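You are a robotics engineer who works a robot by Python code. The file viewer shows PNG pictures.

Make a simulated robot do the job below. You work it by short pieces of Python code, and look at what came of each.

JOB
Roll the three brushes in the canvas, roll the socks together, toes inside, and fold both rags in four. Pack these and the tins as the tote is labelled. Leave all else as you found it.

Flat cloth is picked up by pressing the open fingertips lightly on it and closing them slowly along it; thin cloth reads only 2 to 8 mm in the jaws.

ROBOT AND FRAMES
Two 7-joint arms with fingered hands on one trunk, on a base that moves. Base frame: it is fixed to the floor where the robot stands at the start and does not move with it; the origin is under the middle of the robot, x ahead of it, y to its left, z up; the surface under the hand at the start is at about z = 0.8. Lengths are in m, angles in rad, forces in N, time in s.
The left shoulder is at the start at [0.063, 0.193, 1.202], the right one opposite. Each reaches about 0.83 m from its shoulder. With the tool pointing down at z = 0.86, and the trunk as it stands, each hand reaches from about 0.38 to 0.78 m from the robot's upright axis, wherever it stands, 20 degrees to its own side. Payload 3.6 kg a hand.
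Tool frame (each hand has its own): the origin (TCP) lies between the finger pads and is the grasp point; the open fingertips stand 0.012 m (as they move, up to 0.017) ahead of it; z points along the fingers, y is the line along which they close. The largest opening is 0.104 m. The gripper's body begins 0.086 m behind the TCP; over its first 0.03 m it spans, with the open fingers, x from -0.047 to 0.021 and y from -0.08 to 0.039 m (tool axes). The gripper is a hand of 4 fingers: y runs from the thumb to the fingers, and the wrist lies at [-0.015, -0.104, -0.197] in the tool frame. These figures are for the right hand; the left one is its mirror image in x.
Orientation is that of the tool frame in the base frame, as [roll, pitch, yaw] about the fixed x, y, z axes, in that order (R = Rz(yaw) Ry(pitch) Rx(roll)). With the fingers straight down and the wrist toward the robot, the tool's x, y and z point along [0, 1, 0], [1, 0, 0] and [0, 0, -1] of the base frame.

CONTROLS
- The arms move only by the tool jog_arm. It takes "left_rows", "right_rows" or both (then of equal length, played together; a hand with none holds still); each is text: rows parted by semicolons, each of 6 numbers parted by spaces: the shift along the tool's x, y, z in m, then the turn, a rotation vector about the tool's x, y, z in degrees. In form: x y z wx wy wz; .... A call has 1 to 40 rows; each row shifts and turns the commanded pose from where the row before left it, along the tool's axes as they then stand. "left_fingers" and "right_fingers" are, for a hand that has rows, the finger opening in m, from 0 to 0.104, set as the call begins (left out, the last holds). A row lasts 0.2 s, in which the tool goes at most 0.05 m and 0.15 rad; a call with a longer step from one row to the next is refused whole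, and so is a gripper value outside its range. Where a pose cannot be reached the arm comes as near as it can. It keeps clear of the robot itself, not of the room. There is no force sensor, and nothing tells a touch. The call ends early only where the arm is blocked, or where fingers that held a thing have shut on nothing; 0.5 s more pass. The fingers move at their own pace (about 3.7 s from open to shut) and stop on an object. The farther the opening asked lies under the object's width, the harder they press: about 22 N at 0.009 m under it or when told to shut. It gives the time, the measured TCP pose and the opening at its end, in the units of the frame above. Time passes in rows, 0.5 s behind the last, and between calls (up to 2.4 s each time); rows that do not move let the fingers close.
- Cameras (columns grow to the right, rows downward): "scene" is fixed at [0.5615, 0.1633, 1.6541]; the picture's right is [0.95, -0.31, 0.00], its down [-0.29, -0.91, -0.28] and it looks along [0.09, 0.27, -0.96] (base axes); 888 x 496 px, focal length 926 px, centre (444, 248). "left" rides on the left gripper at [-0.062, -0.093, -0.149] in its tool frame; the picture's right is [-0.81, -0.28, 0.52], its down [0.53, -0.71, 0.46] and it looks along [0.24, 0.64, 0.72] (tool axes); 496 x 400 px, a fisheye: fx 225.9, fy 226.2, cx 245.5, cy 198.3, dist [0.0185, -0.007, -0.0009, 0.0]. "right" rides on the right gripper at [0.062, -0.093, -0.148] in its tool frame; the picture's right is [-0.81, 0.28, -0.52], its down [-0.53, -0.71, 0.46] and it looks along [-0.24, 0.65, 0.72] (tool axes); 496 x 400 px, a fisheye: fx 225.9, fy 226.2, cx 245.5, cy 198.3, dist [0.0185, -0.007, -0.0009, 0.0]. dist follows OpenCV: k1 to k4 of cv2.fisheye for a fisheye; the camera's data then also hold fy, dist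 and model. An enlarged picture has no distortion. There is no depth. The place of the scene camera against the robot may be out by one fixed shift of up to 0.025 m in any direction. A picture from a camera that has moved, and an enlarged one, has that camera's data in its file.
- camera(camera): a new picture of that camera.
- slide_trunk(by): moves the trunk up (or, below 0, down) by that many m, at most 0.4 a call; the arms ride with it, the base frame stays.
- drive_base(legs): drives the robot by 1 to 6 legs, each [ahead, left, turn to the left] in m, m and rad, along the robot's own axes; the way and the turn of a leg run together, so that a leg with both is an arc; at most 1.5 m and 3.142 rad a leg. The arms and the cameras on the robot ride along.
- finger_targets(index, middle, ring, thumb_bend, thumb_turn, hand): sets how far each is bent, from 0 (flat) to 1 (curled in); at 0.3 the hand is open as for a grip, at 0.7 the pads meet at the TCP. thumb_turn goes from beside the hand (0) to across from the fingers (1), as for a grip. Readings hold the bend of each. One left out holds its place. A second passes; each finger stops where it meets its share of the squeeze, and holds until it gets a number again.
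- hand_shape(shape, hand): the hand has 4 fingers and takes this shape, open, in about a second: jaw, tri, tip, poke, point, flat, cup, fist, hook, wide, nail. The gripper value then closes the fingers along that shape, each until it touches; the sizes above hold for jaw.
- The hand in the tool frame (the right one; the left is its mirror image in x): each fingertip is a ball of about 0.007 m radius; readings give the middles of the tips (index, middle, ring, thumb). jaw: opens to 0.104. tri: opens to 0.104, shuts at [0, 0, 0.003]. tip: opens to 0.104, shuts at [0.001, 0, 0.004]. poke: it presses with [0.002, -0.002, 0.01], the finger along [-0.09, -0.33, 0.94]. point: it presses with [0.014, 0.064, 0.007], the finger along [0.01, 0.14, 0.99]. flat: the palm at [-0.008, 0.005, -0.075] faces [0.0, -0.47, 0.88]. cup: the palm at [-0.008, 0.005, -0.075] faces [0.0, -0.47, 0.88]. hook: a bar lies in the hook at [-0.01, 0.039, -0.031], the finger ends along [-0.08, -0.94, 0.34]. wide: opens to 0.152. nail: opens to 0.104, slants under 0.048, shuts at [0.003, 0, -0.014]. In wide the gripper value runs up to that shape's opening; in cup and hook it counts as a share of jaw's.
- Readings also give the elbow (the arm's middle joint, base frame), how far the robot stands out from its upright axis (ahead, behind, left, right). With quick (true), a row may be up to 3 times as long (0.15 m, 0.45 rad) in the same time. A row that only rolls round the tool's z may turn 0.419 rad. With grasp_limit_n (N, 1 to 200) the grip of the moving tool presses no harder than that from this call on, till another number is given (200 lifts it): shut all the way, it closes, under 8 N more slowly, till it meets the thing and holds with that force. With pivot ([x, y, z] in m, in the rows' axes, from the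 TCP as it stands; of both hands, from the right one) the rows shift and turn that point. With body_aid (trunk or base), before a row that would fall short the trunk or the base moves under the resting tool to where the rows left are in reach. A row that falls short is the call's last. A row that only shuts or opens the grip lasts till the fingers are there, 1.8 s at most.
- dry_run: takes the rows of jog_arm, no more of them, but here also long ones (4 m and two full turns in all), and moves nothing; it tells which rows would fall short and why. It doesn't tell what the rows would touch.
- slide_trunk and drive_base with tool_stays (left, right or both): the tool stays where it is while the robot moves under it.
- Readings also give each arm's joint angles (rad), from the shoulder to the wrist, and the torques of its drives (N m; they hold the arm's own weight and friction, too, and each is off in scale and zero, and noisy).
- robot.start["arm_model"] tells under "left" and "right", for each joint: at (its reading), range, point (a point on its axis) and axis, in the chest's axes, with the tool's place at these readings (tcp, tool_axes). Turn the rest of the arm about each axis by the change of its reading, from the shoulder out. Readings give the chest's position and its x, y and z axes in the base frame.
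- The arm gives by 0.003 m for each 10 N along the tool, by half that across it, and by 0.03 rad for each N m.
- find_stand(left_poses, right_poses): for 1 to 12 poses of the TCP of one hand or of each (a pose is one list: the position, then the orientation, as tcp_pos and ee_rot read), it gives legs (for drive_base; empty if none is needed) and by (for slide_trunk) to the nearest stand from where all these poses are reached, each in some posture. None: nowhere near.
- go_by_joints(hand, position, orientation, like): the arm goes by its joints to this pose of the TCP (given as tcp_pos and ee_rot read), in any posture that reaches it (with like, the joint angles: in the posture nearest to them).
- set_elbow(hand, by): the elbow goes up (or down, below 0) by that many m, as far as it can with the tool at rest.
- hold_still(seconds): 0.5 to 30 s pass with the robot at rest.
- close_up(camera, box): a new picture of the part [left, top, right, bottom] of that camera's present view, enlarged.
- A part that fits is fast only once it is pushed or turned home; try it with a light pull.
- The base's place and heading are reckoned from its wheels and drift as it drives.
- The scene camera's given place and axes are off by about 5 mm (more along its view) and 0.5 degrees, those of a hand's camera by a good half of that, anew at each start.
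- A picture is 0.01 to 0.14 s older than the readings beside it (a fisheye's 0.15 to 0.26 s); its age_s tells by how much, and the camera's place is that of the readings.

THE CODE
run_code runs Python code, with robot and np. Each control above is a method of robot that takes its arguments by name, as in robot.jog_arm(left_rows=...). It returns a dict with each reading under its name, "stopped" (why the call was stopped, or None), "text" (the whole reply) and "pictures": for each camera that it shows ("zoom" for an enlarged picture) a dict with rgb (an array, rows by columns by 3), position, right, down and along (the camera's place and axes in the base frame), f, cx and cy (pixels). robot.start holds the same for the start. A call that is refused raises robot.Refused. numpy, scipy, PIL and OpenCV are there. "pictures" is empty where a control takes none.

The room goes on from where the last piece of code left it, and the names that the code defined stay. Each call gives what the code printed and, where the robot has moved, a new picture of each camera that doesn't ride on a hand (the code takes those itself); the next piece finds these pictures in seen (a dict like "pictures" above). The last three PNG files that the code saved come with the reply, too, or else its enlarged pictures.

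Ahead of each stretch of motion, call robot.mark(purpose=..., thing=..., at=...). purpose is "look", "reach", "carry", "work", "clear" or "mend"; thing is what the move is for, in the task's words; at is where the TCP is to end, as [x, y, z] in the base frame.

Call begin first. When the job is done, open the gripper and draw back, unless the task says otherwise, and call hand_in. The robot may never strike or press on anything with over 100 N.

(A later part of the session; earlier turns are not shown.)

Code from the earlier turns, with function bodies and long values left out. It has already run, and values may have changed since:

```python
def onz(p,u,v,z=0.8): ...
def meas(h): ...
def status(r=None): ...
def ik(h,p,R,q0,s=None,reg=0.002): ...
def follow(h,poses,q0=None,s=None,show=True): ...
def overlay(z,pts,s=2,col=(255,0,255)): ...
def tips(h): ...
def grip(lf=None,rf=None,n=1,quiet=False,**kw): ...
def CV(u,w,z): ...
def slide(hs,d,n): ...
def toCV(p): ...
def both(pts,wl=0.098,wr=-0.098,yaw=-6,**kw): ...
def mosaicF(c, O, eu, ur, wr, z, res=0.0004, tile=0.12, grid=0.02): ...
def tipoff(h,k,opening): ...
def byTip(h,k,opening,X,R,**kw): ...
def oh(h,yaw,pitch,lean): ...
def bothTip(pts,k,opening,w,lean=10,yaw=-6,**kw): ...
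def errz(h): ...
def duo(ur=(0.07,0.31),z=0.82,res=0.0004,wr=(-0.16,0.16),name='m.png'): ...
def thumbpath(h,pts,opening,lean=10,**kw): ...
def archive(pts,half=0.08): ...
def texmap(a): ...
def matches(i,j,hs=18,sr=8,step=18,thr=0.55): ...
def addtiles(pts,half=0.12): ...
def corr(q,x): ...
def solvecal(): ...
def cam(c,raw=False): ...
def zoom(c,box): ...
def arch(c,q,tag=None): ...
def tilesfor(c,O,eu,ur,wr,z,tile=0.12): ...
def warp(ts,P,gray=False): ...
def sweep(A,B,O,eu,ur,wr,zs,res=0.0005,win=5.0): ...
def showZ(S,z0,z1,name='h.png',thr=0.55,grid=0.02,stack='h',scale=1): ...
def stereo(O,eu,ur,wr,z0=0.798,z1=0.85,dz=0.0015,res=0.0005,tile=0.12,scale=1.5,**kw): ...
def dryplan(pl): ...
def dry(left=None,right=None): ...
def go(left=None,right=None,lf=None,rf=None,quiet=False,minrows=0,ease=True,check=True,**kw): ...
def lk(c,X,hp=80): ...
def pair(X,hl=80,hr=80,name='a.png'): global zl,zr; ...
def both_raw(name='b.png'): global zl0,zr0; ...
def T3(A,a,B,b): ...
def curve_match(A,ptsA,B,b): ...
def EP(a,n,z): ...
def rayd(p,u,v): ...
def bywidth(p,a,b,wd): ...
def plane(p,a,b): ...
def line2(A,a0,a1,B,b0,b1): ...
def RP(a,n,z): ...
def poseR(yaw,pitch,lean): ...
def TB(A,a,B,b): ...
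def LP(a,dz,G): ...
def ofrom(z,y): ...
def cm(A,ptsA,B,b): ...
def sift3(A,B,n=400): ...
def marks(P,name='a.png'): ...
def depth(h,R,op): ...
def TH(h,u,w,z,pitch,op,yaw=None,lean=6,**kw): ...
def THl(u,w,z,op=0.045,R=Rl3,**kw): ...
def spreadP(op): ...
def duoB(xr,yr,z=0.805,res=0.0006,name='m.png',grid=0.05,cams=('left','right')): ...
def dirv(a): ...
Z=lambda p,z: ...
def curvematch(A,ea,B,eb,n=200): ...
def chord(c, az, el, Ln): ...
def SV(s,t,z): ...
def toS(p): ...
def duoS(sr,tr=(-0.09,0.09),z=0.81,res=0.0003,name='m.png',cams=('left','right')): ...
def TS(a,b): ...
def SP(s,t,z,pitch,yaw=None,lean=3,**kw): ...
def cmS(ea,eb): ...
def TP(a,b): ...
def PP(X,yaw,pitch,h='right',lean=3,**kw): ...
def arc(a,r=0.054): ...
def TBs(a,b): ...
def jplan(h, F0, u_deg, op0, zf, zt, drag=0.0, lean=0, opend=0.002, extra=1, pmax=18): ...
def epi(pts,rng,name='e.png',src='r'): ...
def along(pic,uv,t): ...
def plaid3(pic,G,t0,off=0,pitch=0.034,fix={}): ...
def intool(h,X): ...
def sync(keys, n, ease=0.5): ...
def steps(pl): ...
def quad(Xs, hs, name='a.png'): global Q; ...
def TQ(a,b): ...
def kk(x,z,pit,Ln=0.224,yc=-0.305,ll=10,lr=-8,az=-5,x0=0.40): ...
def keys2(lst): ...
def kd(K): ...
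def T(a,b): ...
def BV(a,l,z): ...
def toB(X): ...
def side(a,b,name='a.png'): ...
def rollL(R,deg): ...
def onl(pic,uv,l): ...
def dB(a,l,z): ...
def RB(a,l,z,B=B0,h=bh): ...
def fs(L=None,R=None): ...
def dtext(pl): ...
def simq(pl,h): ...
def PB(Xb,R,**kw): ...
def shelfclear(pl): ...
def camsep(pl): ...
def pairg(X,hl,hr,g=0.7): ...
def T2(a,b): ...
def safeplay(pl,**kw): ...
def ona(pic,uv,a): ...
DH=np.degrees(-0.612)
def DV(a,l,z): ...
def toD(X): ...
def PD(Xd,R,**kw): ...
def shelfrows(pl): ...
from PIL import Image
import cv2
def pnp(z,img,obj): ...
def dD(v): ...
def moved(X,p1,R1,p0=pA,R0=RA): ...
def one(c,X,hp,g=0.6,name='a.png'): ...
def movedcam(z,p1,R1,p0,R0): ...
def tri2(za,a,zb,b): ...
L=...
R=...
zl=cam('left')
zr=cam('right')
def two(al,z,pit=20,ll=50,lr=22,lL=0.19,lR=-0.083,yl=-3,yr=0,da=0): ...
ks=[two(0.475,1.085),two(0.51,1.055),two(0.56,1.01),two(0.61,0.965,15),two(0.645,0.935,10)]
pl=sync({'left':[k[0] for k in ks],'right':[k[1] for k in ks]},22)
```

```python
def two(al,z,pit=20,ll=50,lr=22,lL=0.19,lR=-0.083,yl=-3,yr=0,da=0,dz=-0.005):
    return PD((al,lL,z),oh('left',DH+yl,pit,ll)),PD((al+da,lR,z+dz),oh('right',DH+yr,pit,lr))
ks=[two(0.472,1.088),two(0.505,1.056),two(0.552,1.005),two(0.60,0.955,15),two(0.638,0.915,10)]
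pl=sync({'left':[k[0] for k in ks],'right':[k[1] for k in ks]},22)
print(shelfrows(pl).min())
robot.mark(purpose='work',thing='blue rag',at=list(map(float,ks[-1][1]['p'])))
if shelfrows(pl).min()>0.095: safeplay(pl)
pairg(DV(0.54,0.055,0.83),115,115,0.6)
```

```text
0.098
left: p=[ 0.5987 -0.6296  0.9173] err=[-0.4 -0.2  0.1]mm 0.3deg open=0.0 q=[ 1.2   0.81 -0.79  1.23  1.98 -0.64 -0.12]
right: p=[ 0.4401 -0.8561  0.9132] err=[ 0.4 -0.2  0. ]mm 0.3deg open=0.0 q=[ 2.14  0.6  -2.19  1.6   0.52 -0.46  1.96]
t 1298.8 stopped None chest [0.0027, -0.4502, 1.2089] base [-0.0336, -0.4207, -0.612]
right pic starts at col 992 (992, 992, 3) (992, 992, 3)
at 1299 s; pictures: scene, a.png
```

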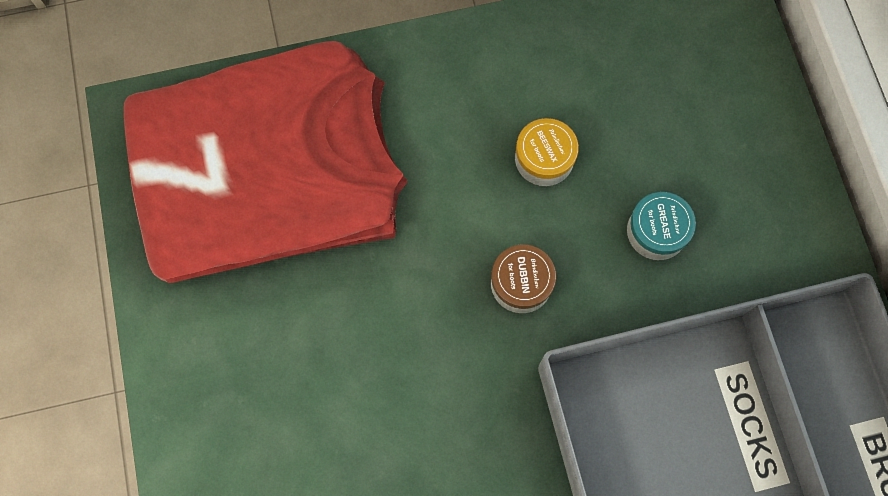

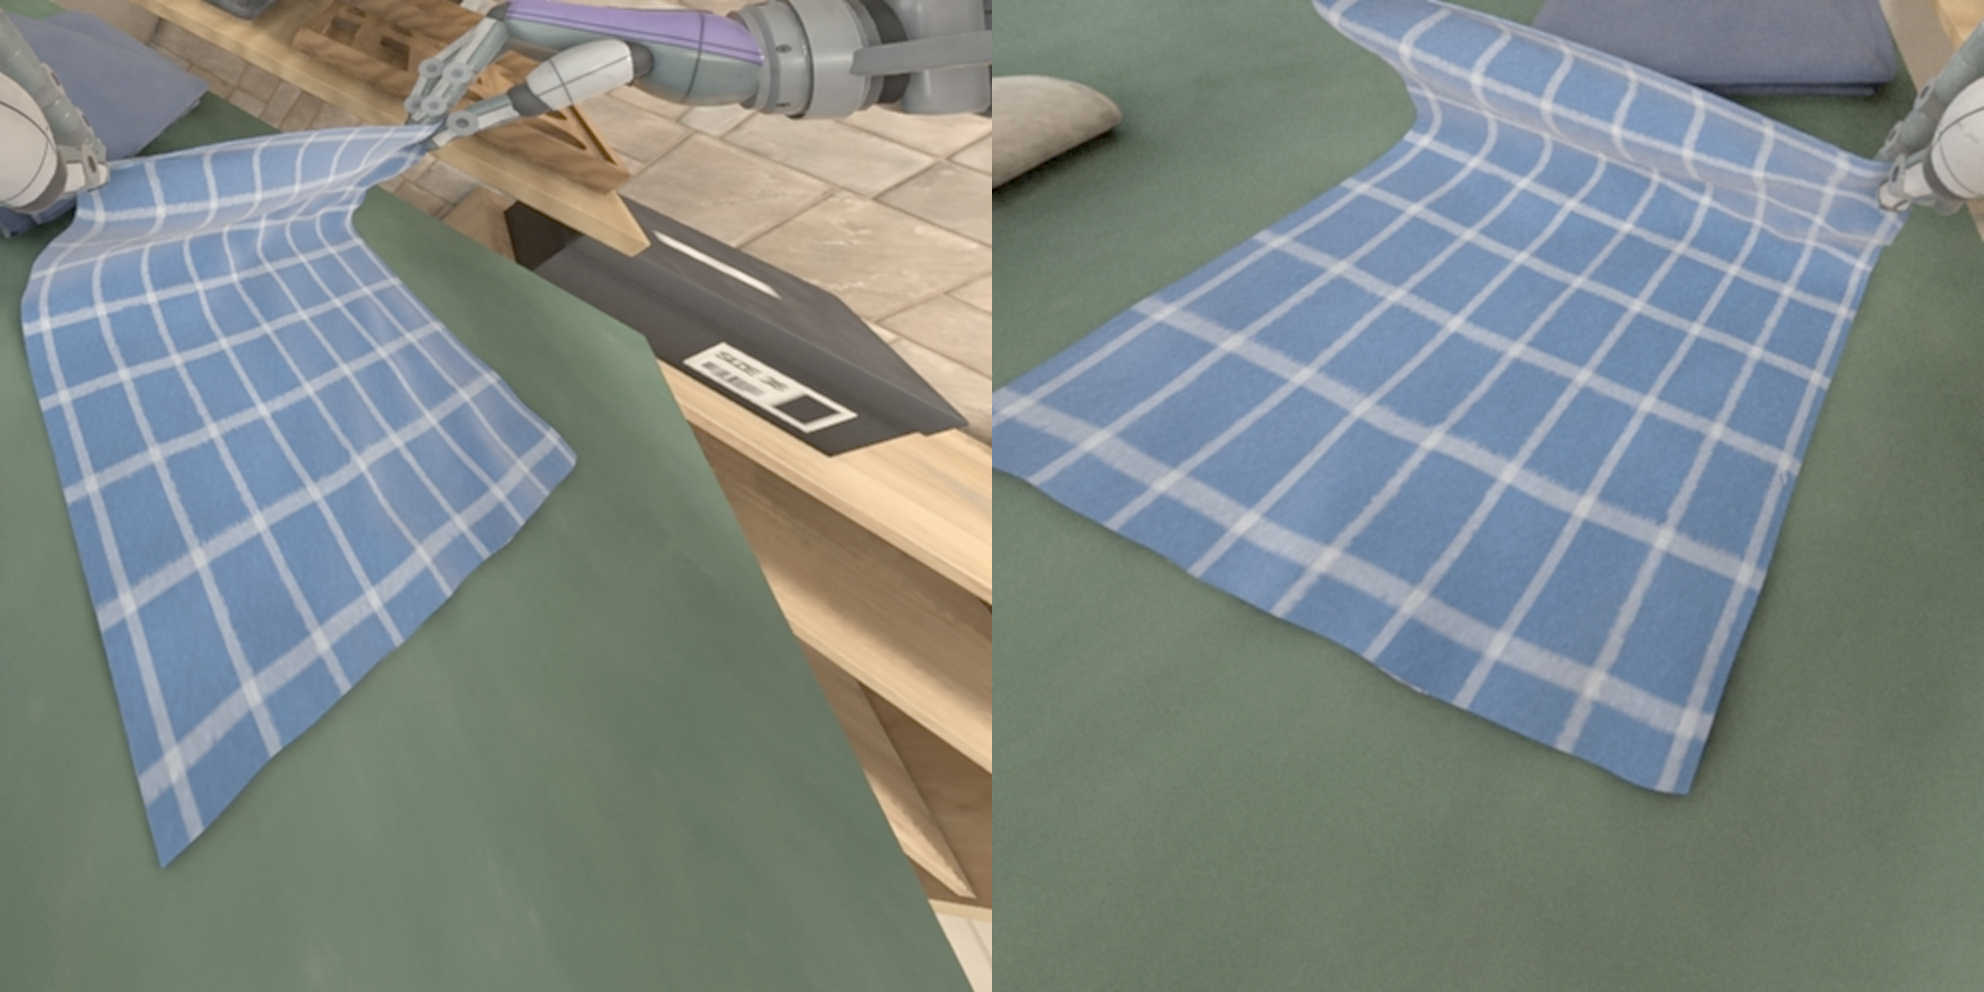

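```python
print('BL',toD(onz(zl,162/2,868/2,0.803)))
X,e=TBs((577,461),(1689,794)); print('BR',toD(X),e, toD(onz(zr,(1689-992)/2,794/2,0.803)))
for nm,a,b in (('s1R',(548,440),(1697,722)),('s2R',(487,382),(1748,578)),('s3R',(432,330),(1787,463)),('s4R',(388,283),(1818,378)),('s5R',(355,250),(1843,307))):
    X,e=TBs(a,b); print(nm,toD(X),np.round(e,4))
for nm,a in (('s1L',(175,772)),('s2L',(122,605)),('s3L',(88,485)),('s4L',(62,398)),('s5L',(47,323))):
    print(nm,toD(onz(zl,a[0]/2,a[1]/2,0.803)))
```

```text
BL [0.4744 0.2049 0.803 ]
BR [ 0.4702 -0.0868  0.8021] [0.0005 0.0005] [ 0.4708 -0.0868  0.803 ]
s1R [ 0.482  -0.0818  0.8013] [0.0002 0.0002]
s2R [ 0.5145 -0.0824  0.7985] [0.0001 0.0001]
s3R [ 0.5501 -0.0821  0.7959] [0.0004 0.0004]
s4R [ 0.5859 -0.083   0.796 ] [0.0001 0.0001]
s5R [ 0.6198 -0.0832  0.7965] [0.004 0.004]
s1L [0.485  0.1933 0.803 ]
s2L [0.5211 0.1944 0.803 ]
s3L [0.5563 0.1938 0.803 ]
s4L [0.5901 0.1938 0.803 ]
s5L [0.6263 0.1898 0.803 ]
at 1299 s; pictures: none, as the robot has not moved
```

```python
kw=dict(lL=0.193,lR=-0.078,dz=0,da=-0.002)
ks=[two(0.60,0.921,16,48,22,**kw),two(0.555,0.908,22,45,22,**kw),two(0.52,0.878,27,42,22,**kw),two(0.498,0.847,31,40,22,**kw),two(0.491,0.830,32,38,22,**kw)]
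pl=sync({'left':[k[0] for k in ks],'right':[k[1] for k in ks]},18)
print(shelfrows(pl).min(),dtext(pl)); print(simq(pl,'left')[-1].round(2),simq(pl,'right')[-1].round(2))
robot.mark(purpose='work',thing='blue rag',at=list(map(float,ks[-1][1]['p'])))
safeplay(pl)
pairg(DV(0.53,0.055,0.81),115,115,0.6)
```

```text
0.1 ['every row is in reach']
[ 0.28  0.77 -0.21  1.77  2.05 -0.28 -0.84  0.    0.  ] [ 1.59  0.8  -2.09  2.04 -0.63 -1.1   2.36  0.    0.  ]
left: p=[ 0.4781 -0.5415  0.8321] err=[-1.2  0.7 -0.2]mm 0.3deg open=0.0 q=[ 0.27  0.77 -0.21  1.76  2.05 -0.29 -0.84]
right: p=[ 0.3201 -0.7651  0.8326] err=[ 0.4  0.5 -0.2]mm 0.6deg open=0.0 q=[ 1.58  0.81 -2.08  2.03 -0.62 -1.09  2.36]
t 1302.9 stopped None chest [0.0023, -0.4499, 1.2098] base [-0.0336, -0.4207, -0.612]
right pic starts at col 992 (992, 992, 3) (992, 992, 3)
at 1303 s; pictures: scene, a.png
```

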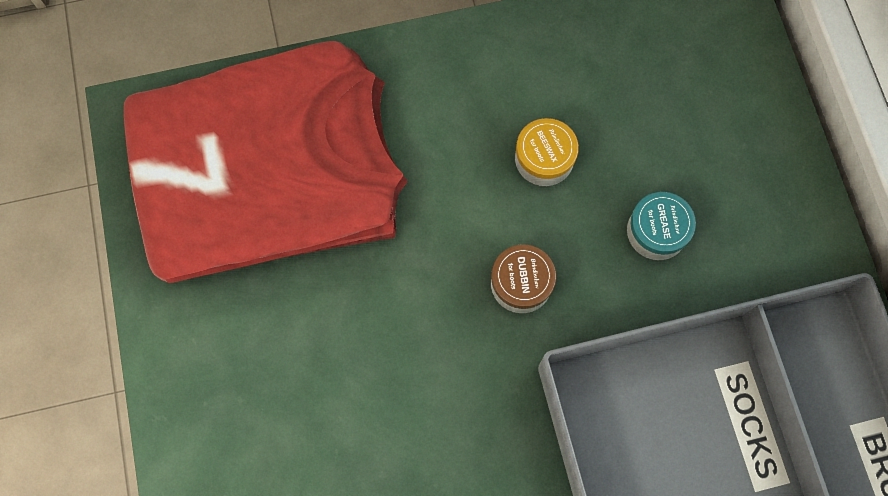

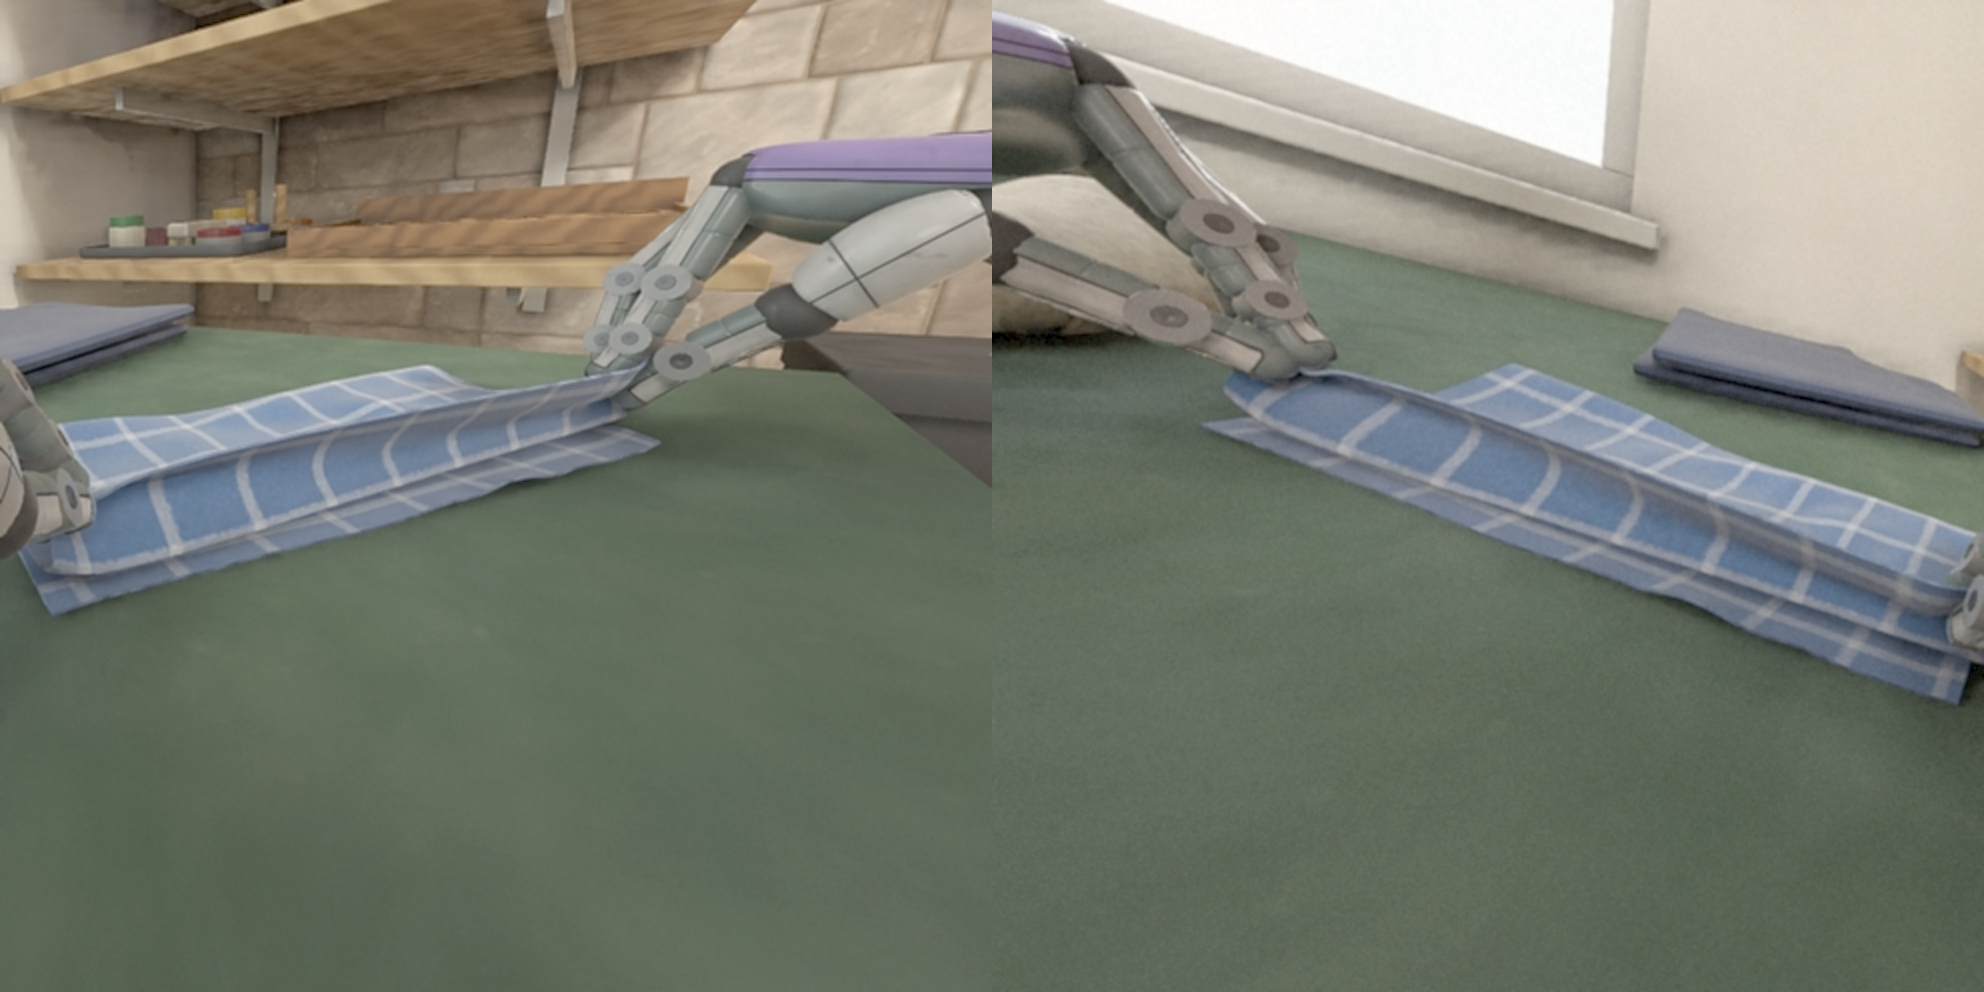

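```python
for nm,a,b in (('low1',(175,552),(1345,445)),('low3',(333,502),(1535,510)),('low5',(457,463),(1708,570)),('low7',(560,425),(1888,628)),
               ('top1',(158,482),(1395,402)),('top3',(320,445),(1555,458)),('top5',(455,418),(1718,510)),('top7',(570,388),(1890,570)),
               ('mid3',(317,472),(1553,480)),('mid5',(447,440),(1720,535)),
               ('BL',(53,614),(1202,425)),('BR',(661,443),(1960,703)),('creaseR',(432,366),(1975,535)),('creaseL',(62,423),(1510,364))):
    X,e=TBs(a,b); print(nm,toD(X),np.round(e,4))
```

```text
low1 [0.4827 0.1582 0.8072] [0.0011 0.0011]
low3 [0.4882 0.0855 0.8054] [0.0004 0.0004]
low5 [0.4907 0.0165 0.8055] [0.0005 0.0005]
low7 [ 0.494  -0.0541  0.8074] [0.0018 0.0018]
top1 [0.4981 0.1553 0.8242] [0.0004 0.0004]
top3 [0.4961 0.0855 0.8254] [0.0004 0.0004]
top5 [0.4935 0.0184 0.827 ] [0.0013 0.0013]
top7 [ 0.4913 -0.0491  0.8292] [0.0006 0.0006]
mid3 [0.4963 0.0864 0.815 ] [0.0005 0.0005]
mid5 [0.4963 0.0176 0.8159] [0.0012 0.0012]
BL [0.4746 0.2048 0.8018] [0.0001 0.0001]
BR [ 0.4729 -0.0872  0.8012] [0.0001 0.0001]
creaseR [ 0.5762 -0.0726  0.8176] [0.0005 0.0005]
creaseL [0.5587 0.1698 0.8305] [0.0001 0.0001]
at 1303 s; pictures: none, as the robot has not moved
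```

```python
zl=lk('left',DV(0.51,0.16,0.82),50); zr=lk('right',DV(0.51,-0.05,0.82),55)
im=np.hstack([cv2.resize((255*(z['rgb']/255.)**0.7).astype(np.uint8),(992,992),interpolation=cv2.INTER_CUBIC) for z in (zl,zr)]); Image.fromarray(im).save('a.png')
```

```text
at 1303 s; pictures: a.png
```

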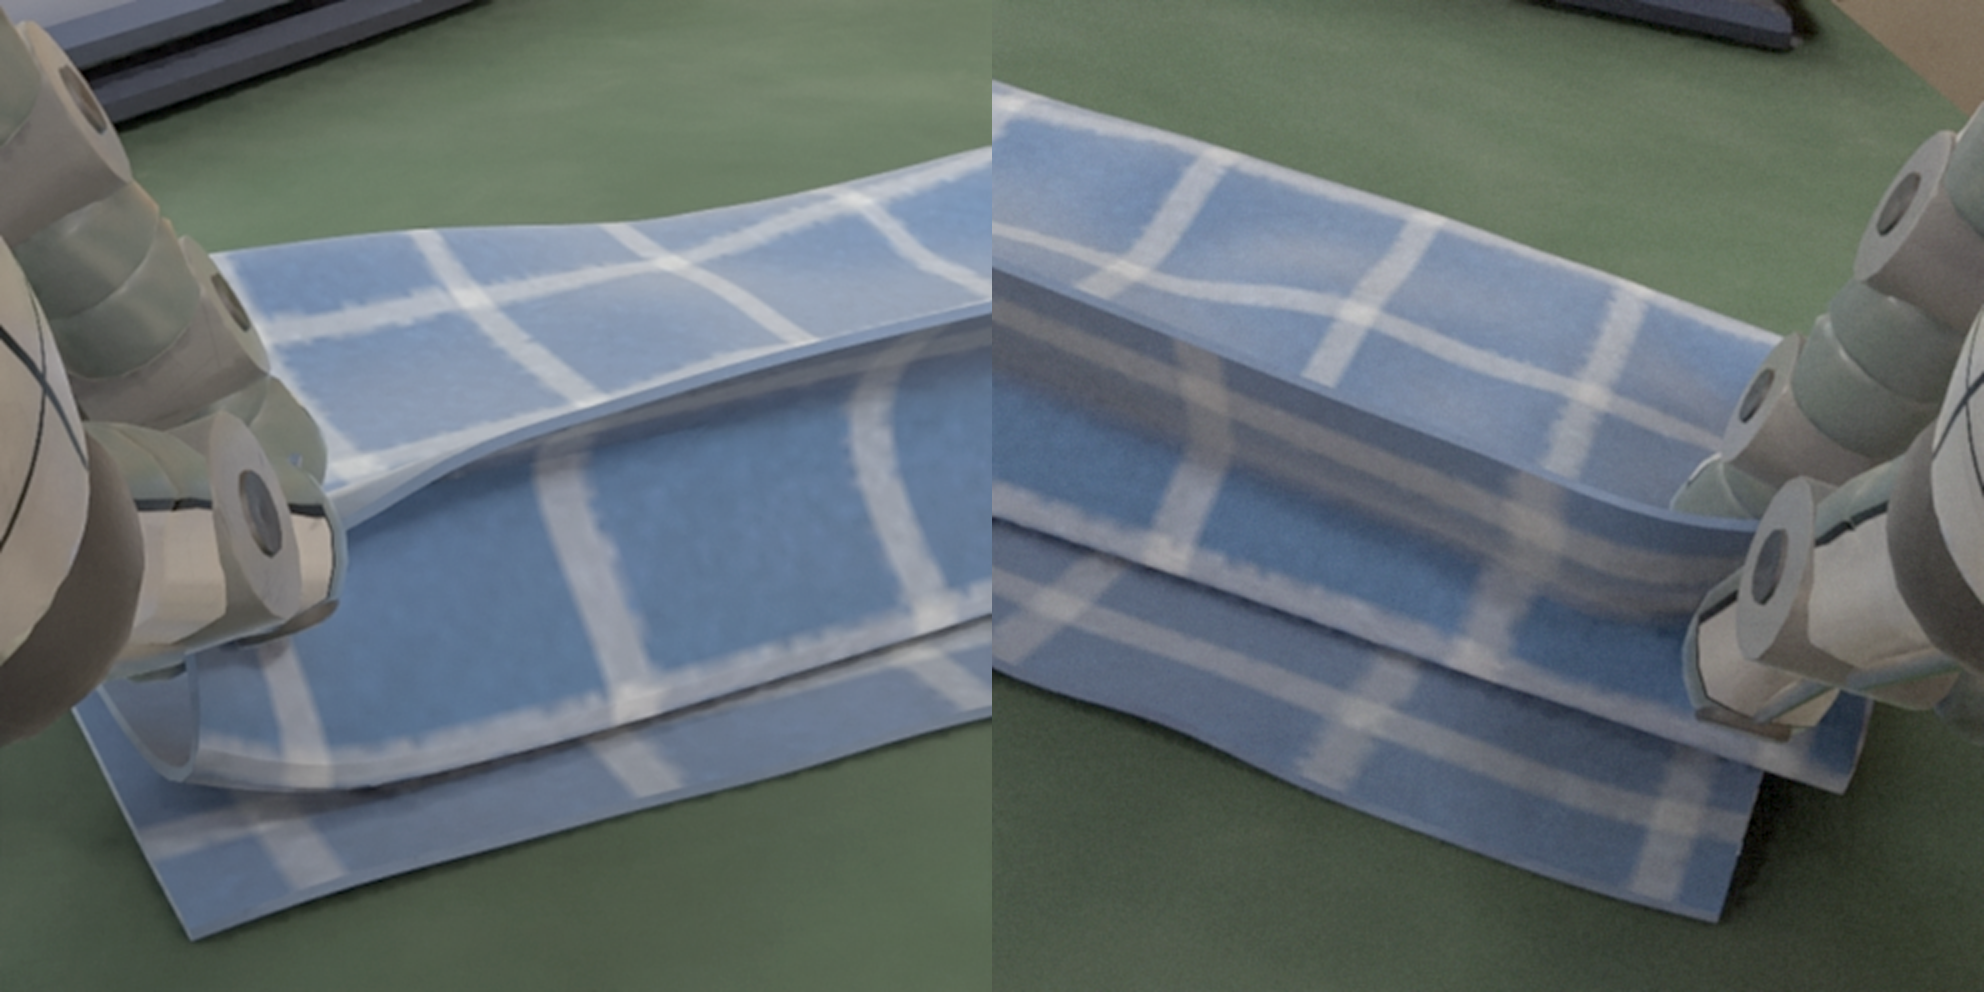

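```python
kw=dict(lL=0.193,lR=-0.078,dz=0,da=-0.002)
ks=[two(0.52,0.868,32,40,22,**kw),two(0.575,0.893,28,42,22,**kw),two(0.622,0.893,24,44,22,**kw),two(0.59,0.884,28,42,22,**kw),two(0.55,0.870,33,40,22,**kw),two(0.513,0.852,36,38,22,**kw),two(0.484,0.834,37,36,22,**kw)]
pl=sync({'left':[k[0] for k in ks],'right':[k[1] for k in ks]},26,0.3)
print(shelfrows(pl).min(),dtext(pl)); print(simq(pl,'left')[-1].round(2),simq(pl,'right')[-1].round(2))
robot.mark(purpose='mend',thing='blue rag',at=list(map(float,ks[-1][1]['p'])))
if shelfrows(pl).min()>0.09: safeplay(pl)
pairg(DV(0.53,0.055,0.81),115,115,0.7)
```

```text
0.121 ['every row is in reach']
[ 0.2   0.66 -0.1   1.79  2.06 -0.32 -1.    0.    0.  ] [ 1.52  0.81 -2.08  2.03 -0.76 -1.16  2.36  0.    0.  ]
left: p=[ 0.4729 -0.5379  0.8364] err=[-0.5  0.2  0.1]mm 0.2deg open=0.0 q=[ 0.2   0.68 -0.13  1.79  2.1  -0.3  -1.02]
right: p=[ 0.3139 -0.7609  0.8362] err=[ 0.1  0.5 -0.4]mm 0.2deg open=0.0 q=[ 1.5   0.81 -2.06  2.03 -0.76 -1.16  2.35]
t 1308.8 stopped None chest [0.0025, -0.4499, 1.2099] base [-0.0336, -0.4207, -0.612]
right pic starts at col 992 (992, 992, 3) (992, 992, 3)
at 1309 s; pictures: scene, a.png
```

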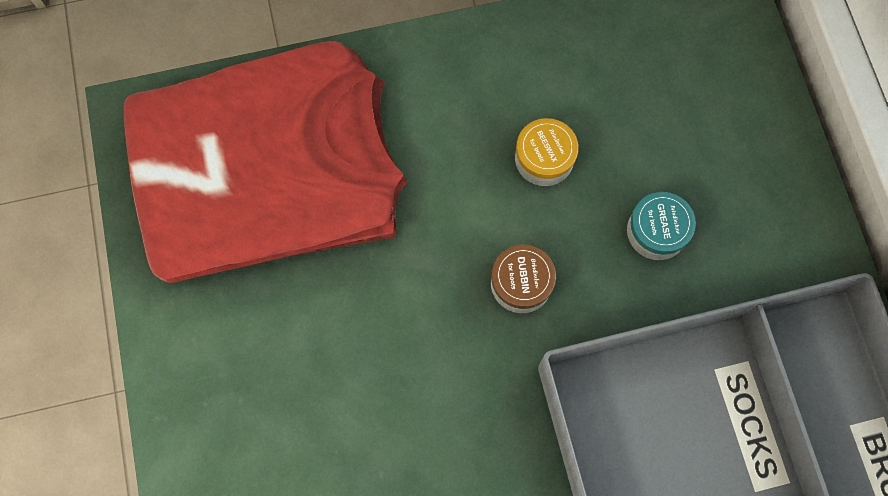

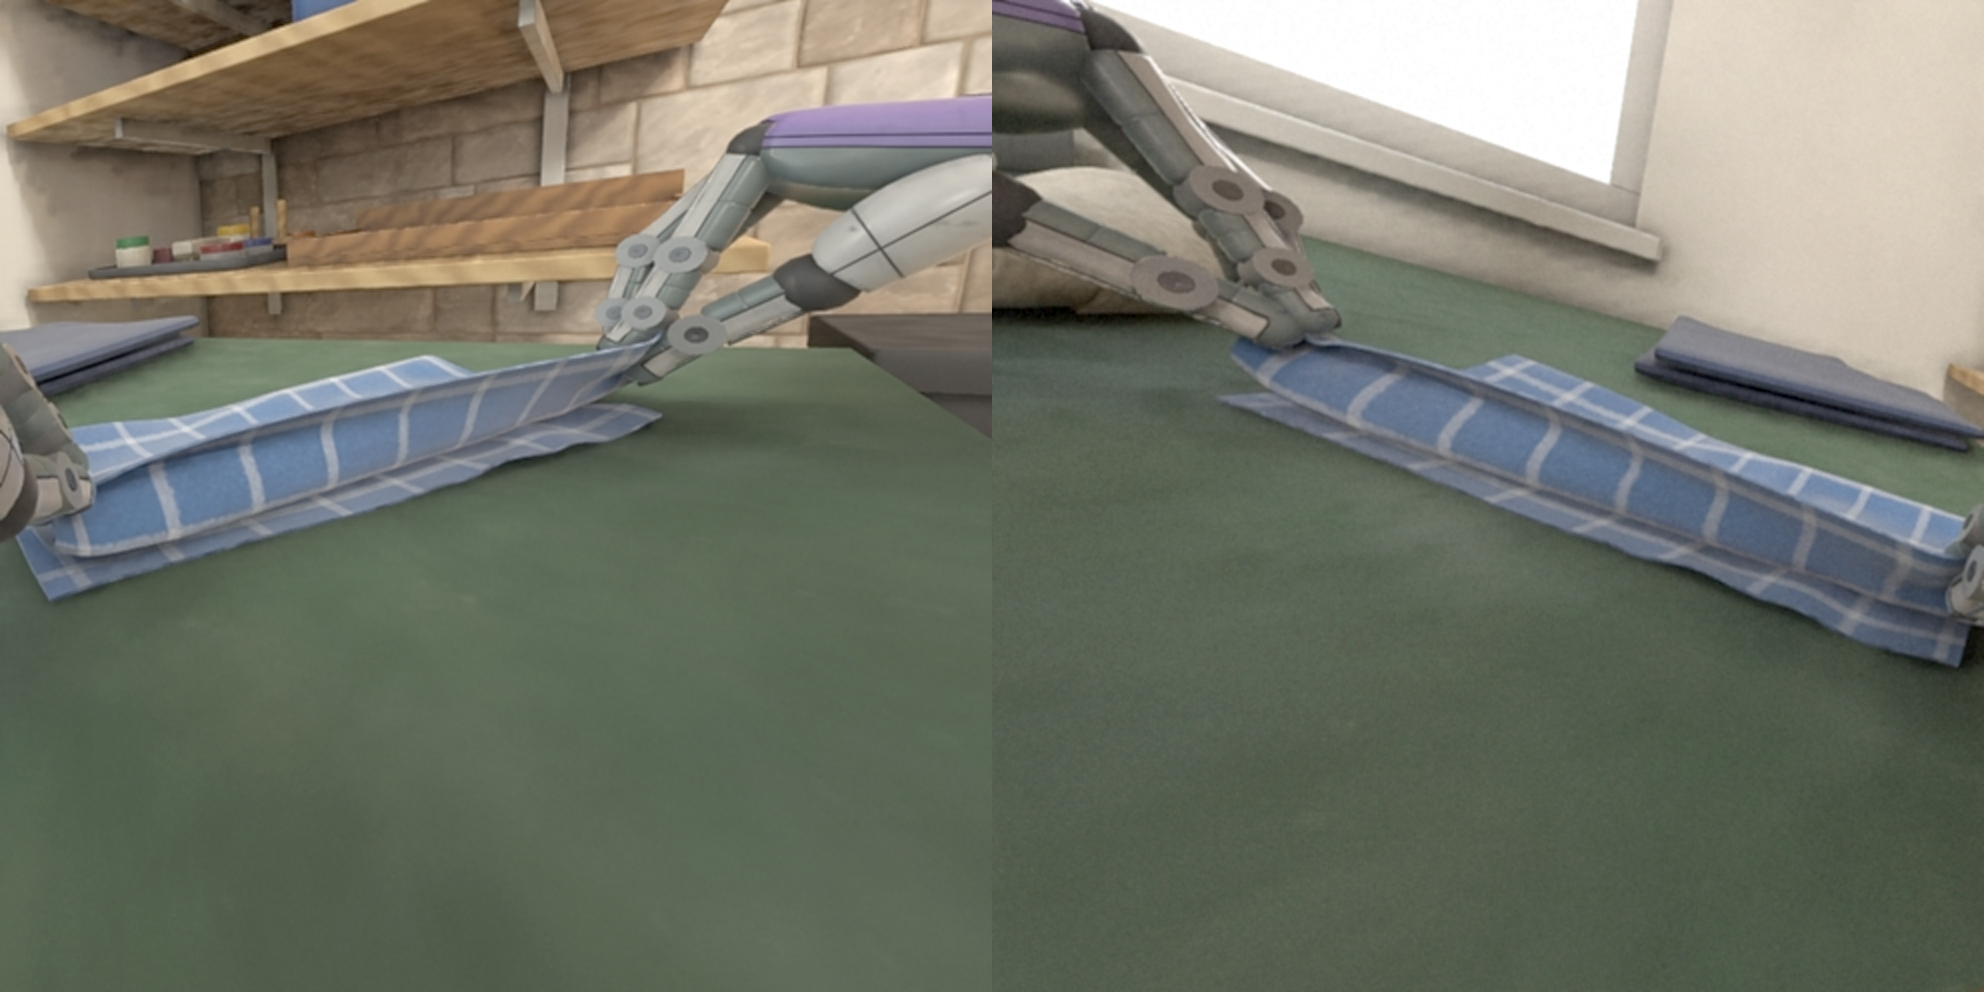

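```python
pairg(DV(0.55,0.07,0.815),62,62,0.7)
```

```text
right pic starts at col 992 (992, 992, 3) (992, 992, 3)
at 1309 s; pictures: a.png
```

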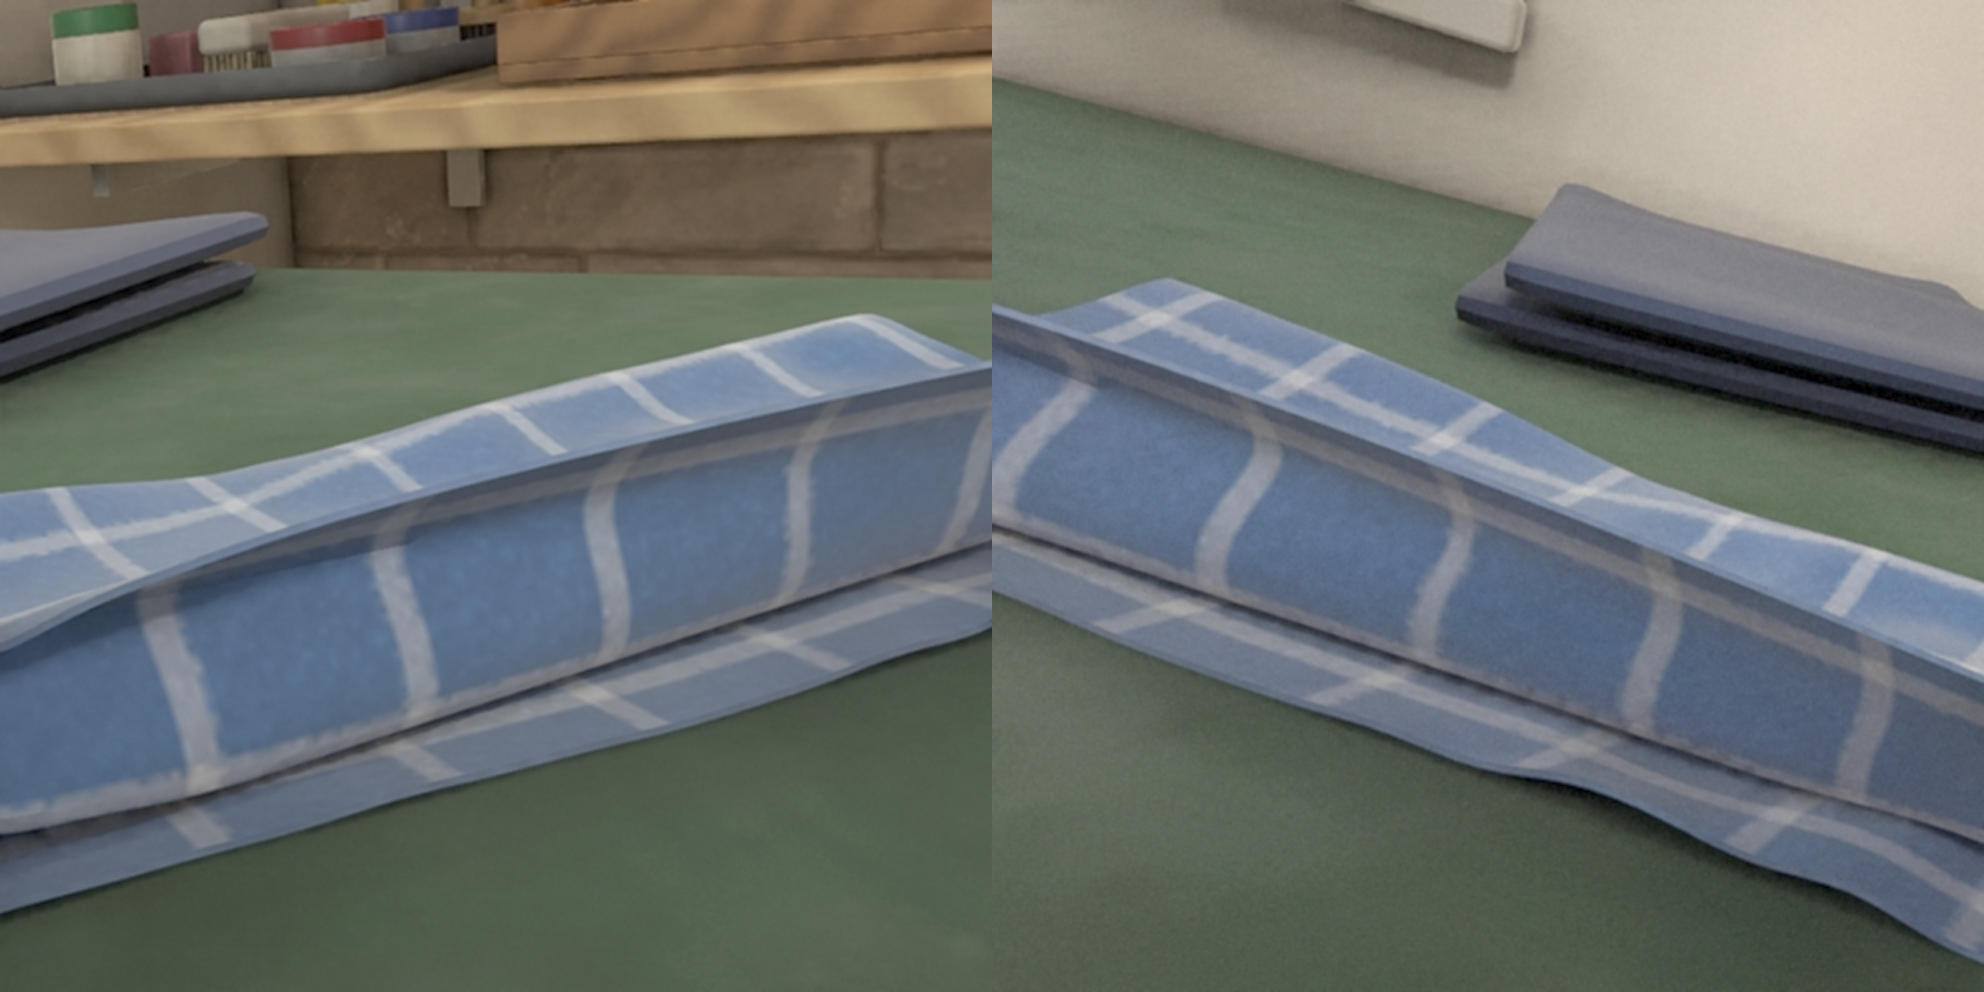

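```python
for nm,a,b in (('k1',(88,535),(1300,380)),('k2',(235,503),(1452,440)),('k3',(368,452),(1597,487)),('k4',(505,412),(1732,518)),('k5',(618,378),(1872,557)),
   ('k1sil',(57,490),(1343,348)),('k2sil',(197,480),(1487,408)),
   ('low2',(425,705),(1212,582)),('low3',(615,650),(1425,657)),('low4',(793,592),(1635,722)),('h2',(400,515),(1252,415)),('h3',(618,458),(1448,485))):
    X,e=TBs(a,b); print(nm,toD(X),np.round(e,4))
```

```text
k1 [0.5557 0.139  0.8173] [0.0009 0.0009]
k2 [0.5595 0.1065 0.8151] [0.0004 0.0004]
k3 [0.5621 0.0743 0.8167] [0.0012 0.0012]
k4 [0.5602 0.0433 0.8202] [0.0005 0.0005]
k5 [0.5624 0.013  0.8215] [0.0004 0.0004]
k1sil [0.5667 0.1397 0.8233] [0.001 0.001]
k2sil [0.571  0.1084 0.8188] [0.002 0.002]
low2 [0.5045 0.1057 0.796 ] [0.0006 0.0006]
low3 [0.5066 0.0665 0.7951] [0.0006 0.0006]
low4 [0.5073 0.0274 0.7965] [0.0008 0.0008]
h2 [0.5081 0.1059 0.8267] [0.0003 0.0003]
h3 [0.5048 0.0666 0.8285] [0.0002 0.0002]
at 1309 s; pictures: none, as the robot has not moved
```

```python
Lp=[(88,535),(235,503),(368,452),(505,412),(618,378)]; Rp=[(1152,320),(1300,380),(1452,440),(1597,487),(1732,518),(1872,557)]
for s in (0,2):
    print(s,[toD(TBs(a,b)[0]).tolist() for a,b in zip(Lp,Rp[s:])])
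Lp=[(205,785),(425,705),(615,650),(793,592),(955,540)]; Rp=[(1005,510),(1212,582),(1425,657),(1635,722),(1850,785)]
print([toD(TBs(a,b)[0]).tolist() for a,b in zip(Lp[1:],Rp)])
print([toD(TBs(a,b)[0]).tolist() for a,b in zip(Lp,Rp[1:])])
for nm,a,b in (('k1sil',(57,490),(1195,292)),('k2sil',(197,480),(1343,348))):
    X,e=TBs(a,b); print(nm,toD(X),np.round(e,4))
```

```text
0 [[0.5311, 0.1495, 0.8273], [0.534, 0.1205, 0.8253], [0.5379, 0.0906, 0.8252], [0.5384, 0.0604, 0.8264], [0.5397, 0.0337, 0.8285]]
2 [[0.5867, 0.1258, 0.8048], [0.5889, 0.0903, 0.8044], [0.5889, 0.0567, 0.8088], [0.5874, 0.0216, 0.8117]]
[[0.4825, 0.1213, 0.8086], [0.484, 0.0869, 0.8082], [0.4854, 0.0514, 0.8082], [0.4863, 0.0166, 0.8092]]
[[0.5323, 0.1317, 0.7779], [0.5332, 0.0853, 0.7794], [0.5346, 0.0415, 0.7799], [0.5355, -0.0032, 0.7818]]
k1sil [0.5404 0.1504 0.8326] [0.0013 0.0013]
k2sil [0.5446 0.1221 0.829 ] [0.0026 0.0026]
at 1309 s; pictures: none, as the robot has not moved
```

```python
ks=[two(0.52,0.868,35,38,22,**kw),two(0.575,0.893,30,41,22,**kw),two(0.625,0.893,26,43,22,**kw),two(0.595,0.884,30,41,22,**kw),two(0.555,0.864,35,38,22,**kw),two(0.519,0.836,37,36,22,**kw)]
pl=sync({'left':[k[0] for k in ks],'right':[k[1] for k in ks]},22,0.3)
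print(shelfrows(pl).min(),dtext(pl))
robot.mark(purpose='mend',thing='blue rag',at=list(map(float,ks[-1][1]['p'])))
if shelfrows(pl).min()>0.09: safeplay(pl)
pairg(DV(0.54,0.055,0.81),105,105,0.7)
```

```text
0.121 ['every row is in reach']
left: p=[ 0.5012 -0.5572  0.8377] err=[-0.8  1.  -0.6]mm 0.5deg open=0.0 q=[ 0.34  0.7  -0.21  1.7   2.08 -0.29 -0.98]
right: p=[ 0.3418 -0.7807  0.8387] err=[-0.6  0.8  0.1]mm 0.6deg open=0.0 q=[ 1.53  0.79 -2.    1.95 -0.71 -1.06  2.37]
t 1314.1 stopped None chest [0.0024, -0.45, 1.2093] base [-0.0336, -0.4207, -0.612]
right pic starts at col 992 (992, 992, 3) (992, 992, 3)
at 1314 s; pictures: scene, a.png
```

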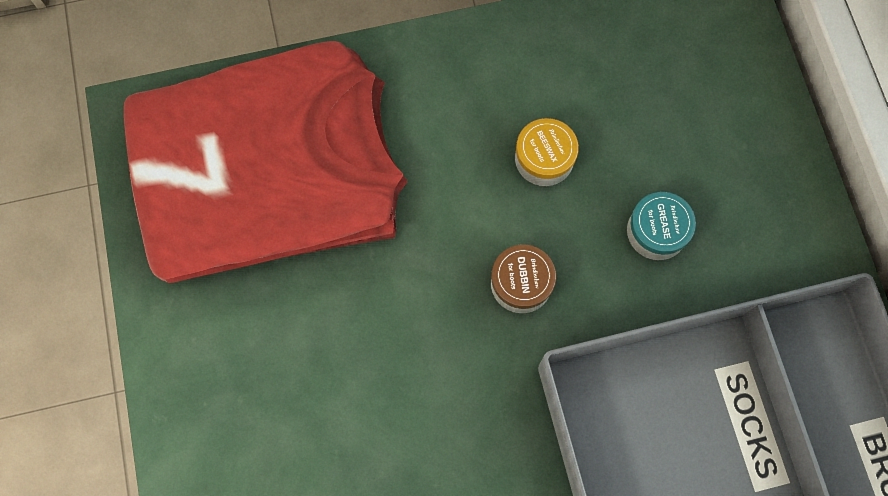

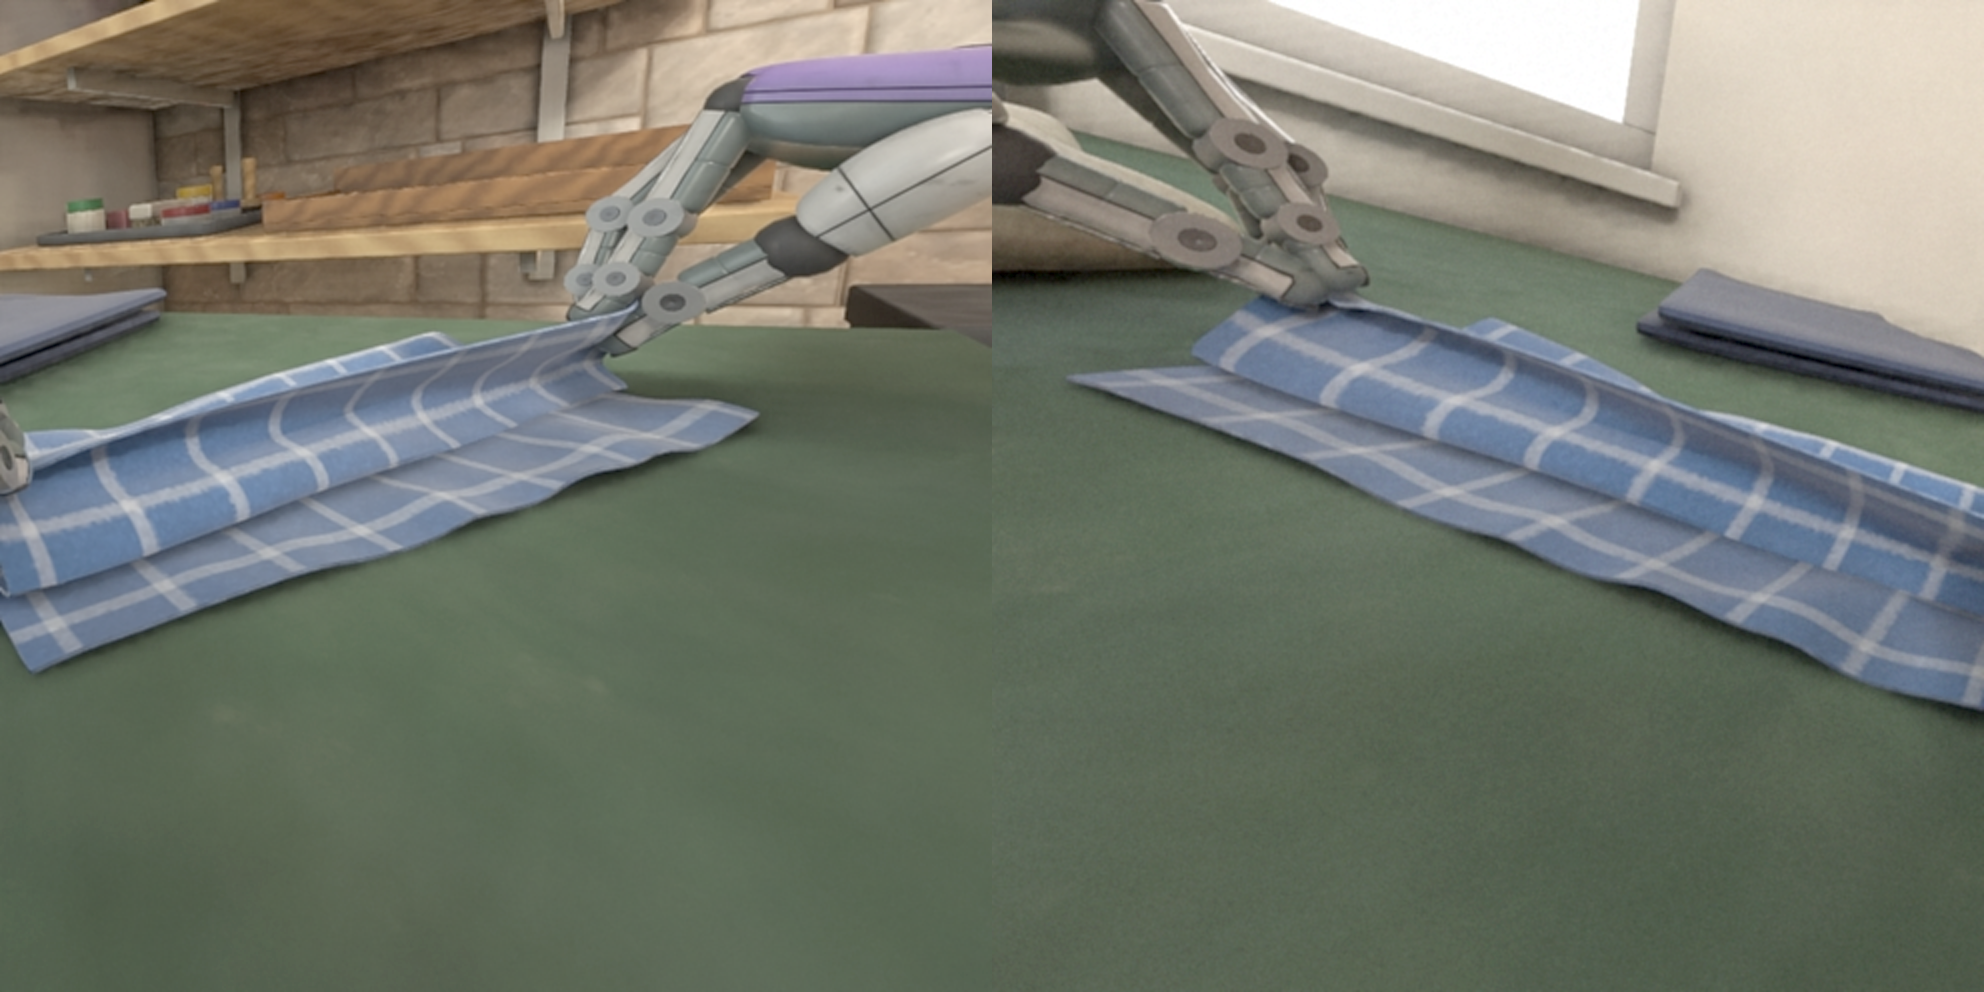

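```python
ks=[two(0.555,0.905,33,40,18,**kw),two(0.602,0.960,28,44,14,**kw),two(0.642,0.936,26,44,12,**kw),two(0.672,0.897,26,44,10,**kw),two(0.632,0.888,28,42,12,**kw),two(0.59,0.879,32,40,16,**kw),two(0.55,0.864,35,38,20,**kw),two(0.512,0.842,37,36,22,**kw)]
pl=sync({'left':[k[0] for k in ks],'right':[k[1] for k in ks]},32,0.2)
print(shelfrows(pl).min(),dtext(pl))
robot.mark(purpose='mend',thing='blue rag',at=list(map(float,ks[-1][1]['p'])))
if shelfrows(pl).min()>0.095: safeplay(pl)
pairg(DV(0.54,0.055,0.81),105,105,0.7)
```

```text
0.114 ['every row is in reach']
left: p=[ 0.4965 -0.5539  0.8448] err=[0.2 0.3 0.5]mm 0.2deg open=0.0 q=[ 0.32  0.74 -0.22  1.74  2.16 -0.26 -1.02]
right: p=[ 0.3363 -0.7768  0.8448] err=[-0.4  0.7  0.2]mm 0.1deg open=0.0 q=[ 1.5   0.81 -1.97  1.98 -0.71 -1.06  2.33]
t 1320.9 stopped None chest [0.0023, -0.4498, 1.21] base [-0.0336, -0.4207, -0.612]
right pic starts at col 992 (992, 992, 3) (992, 992, 3)
at 1321 s; pictures: scene, a.png
```

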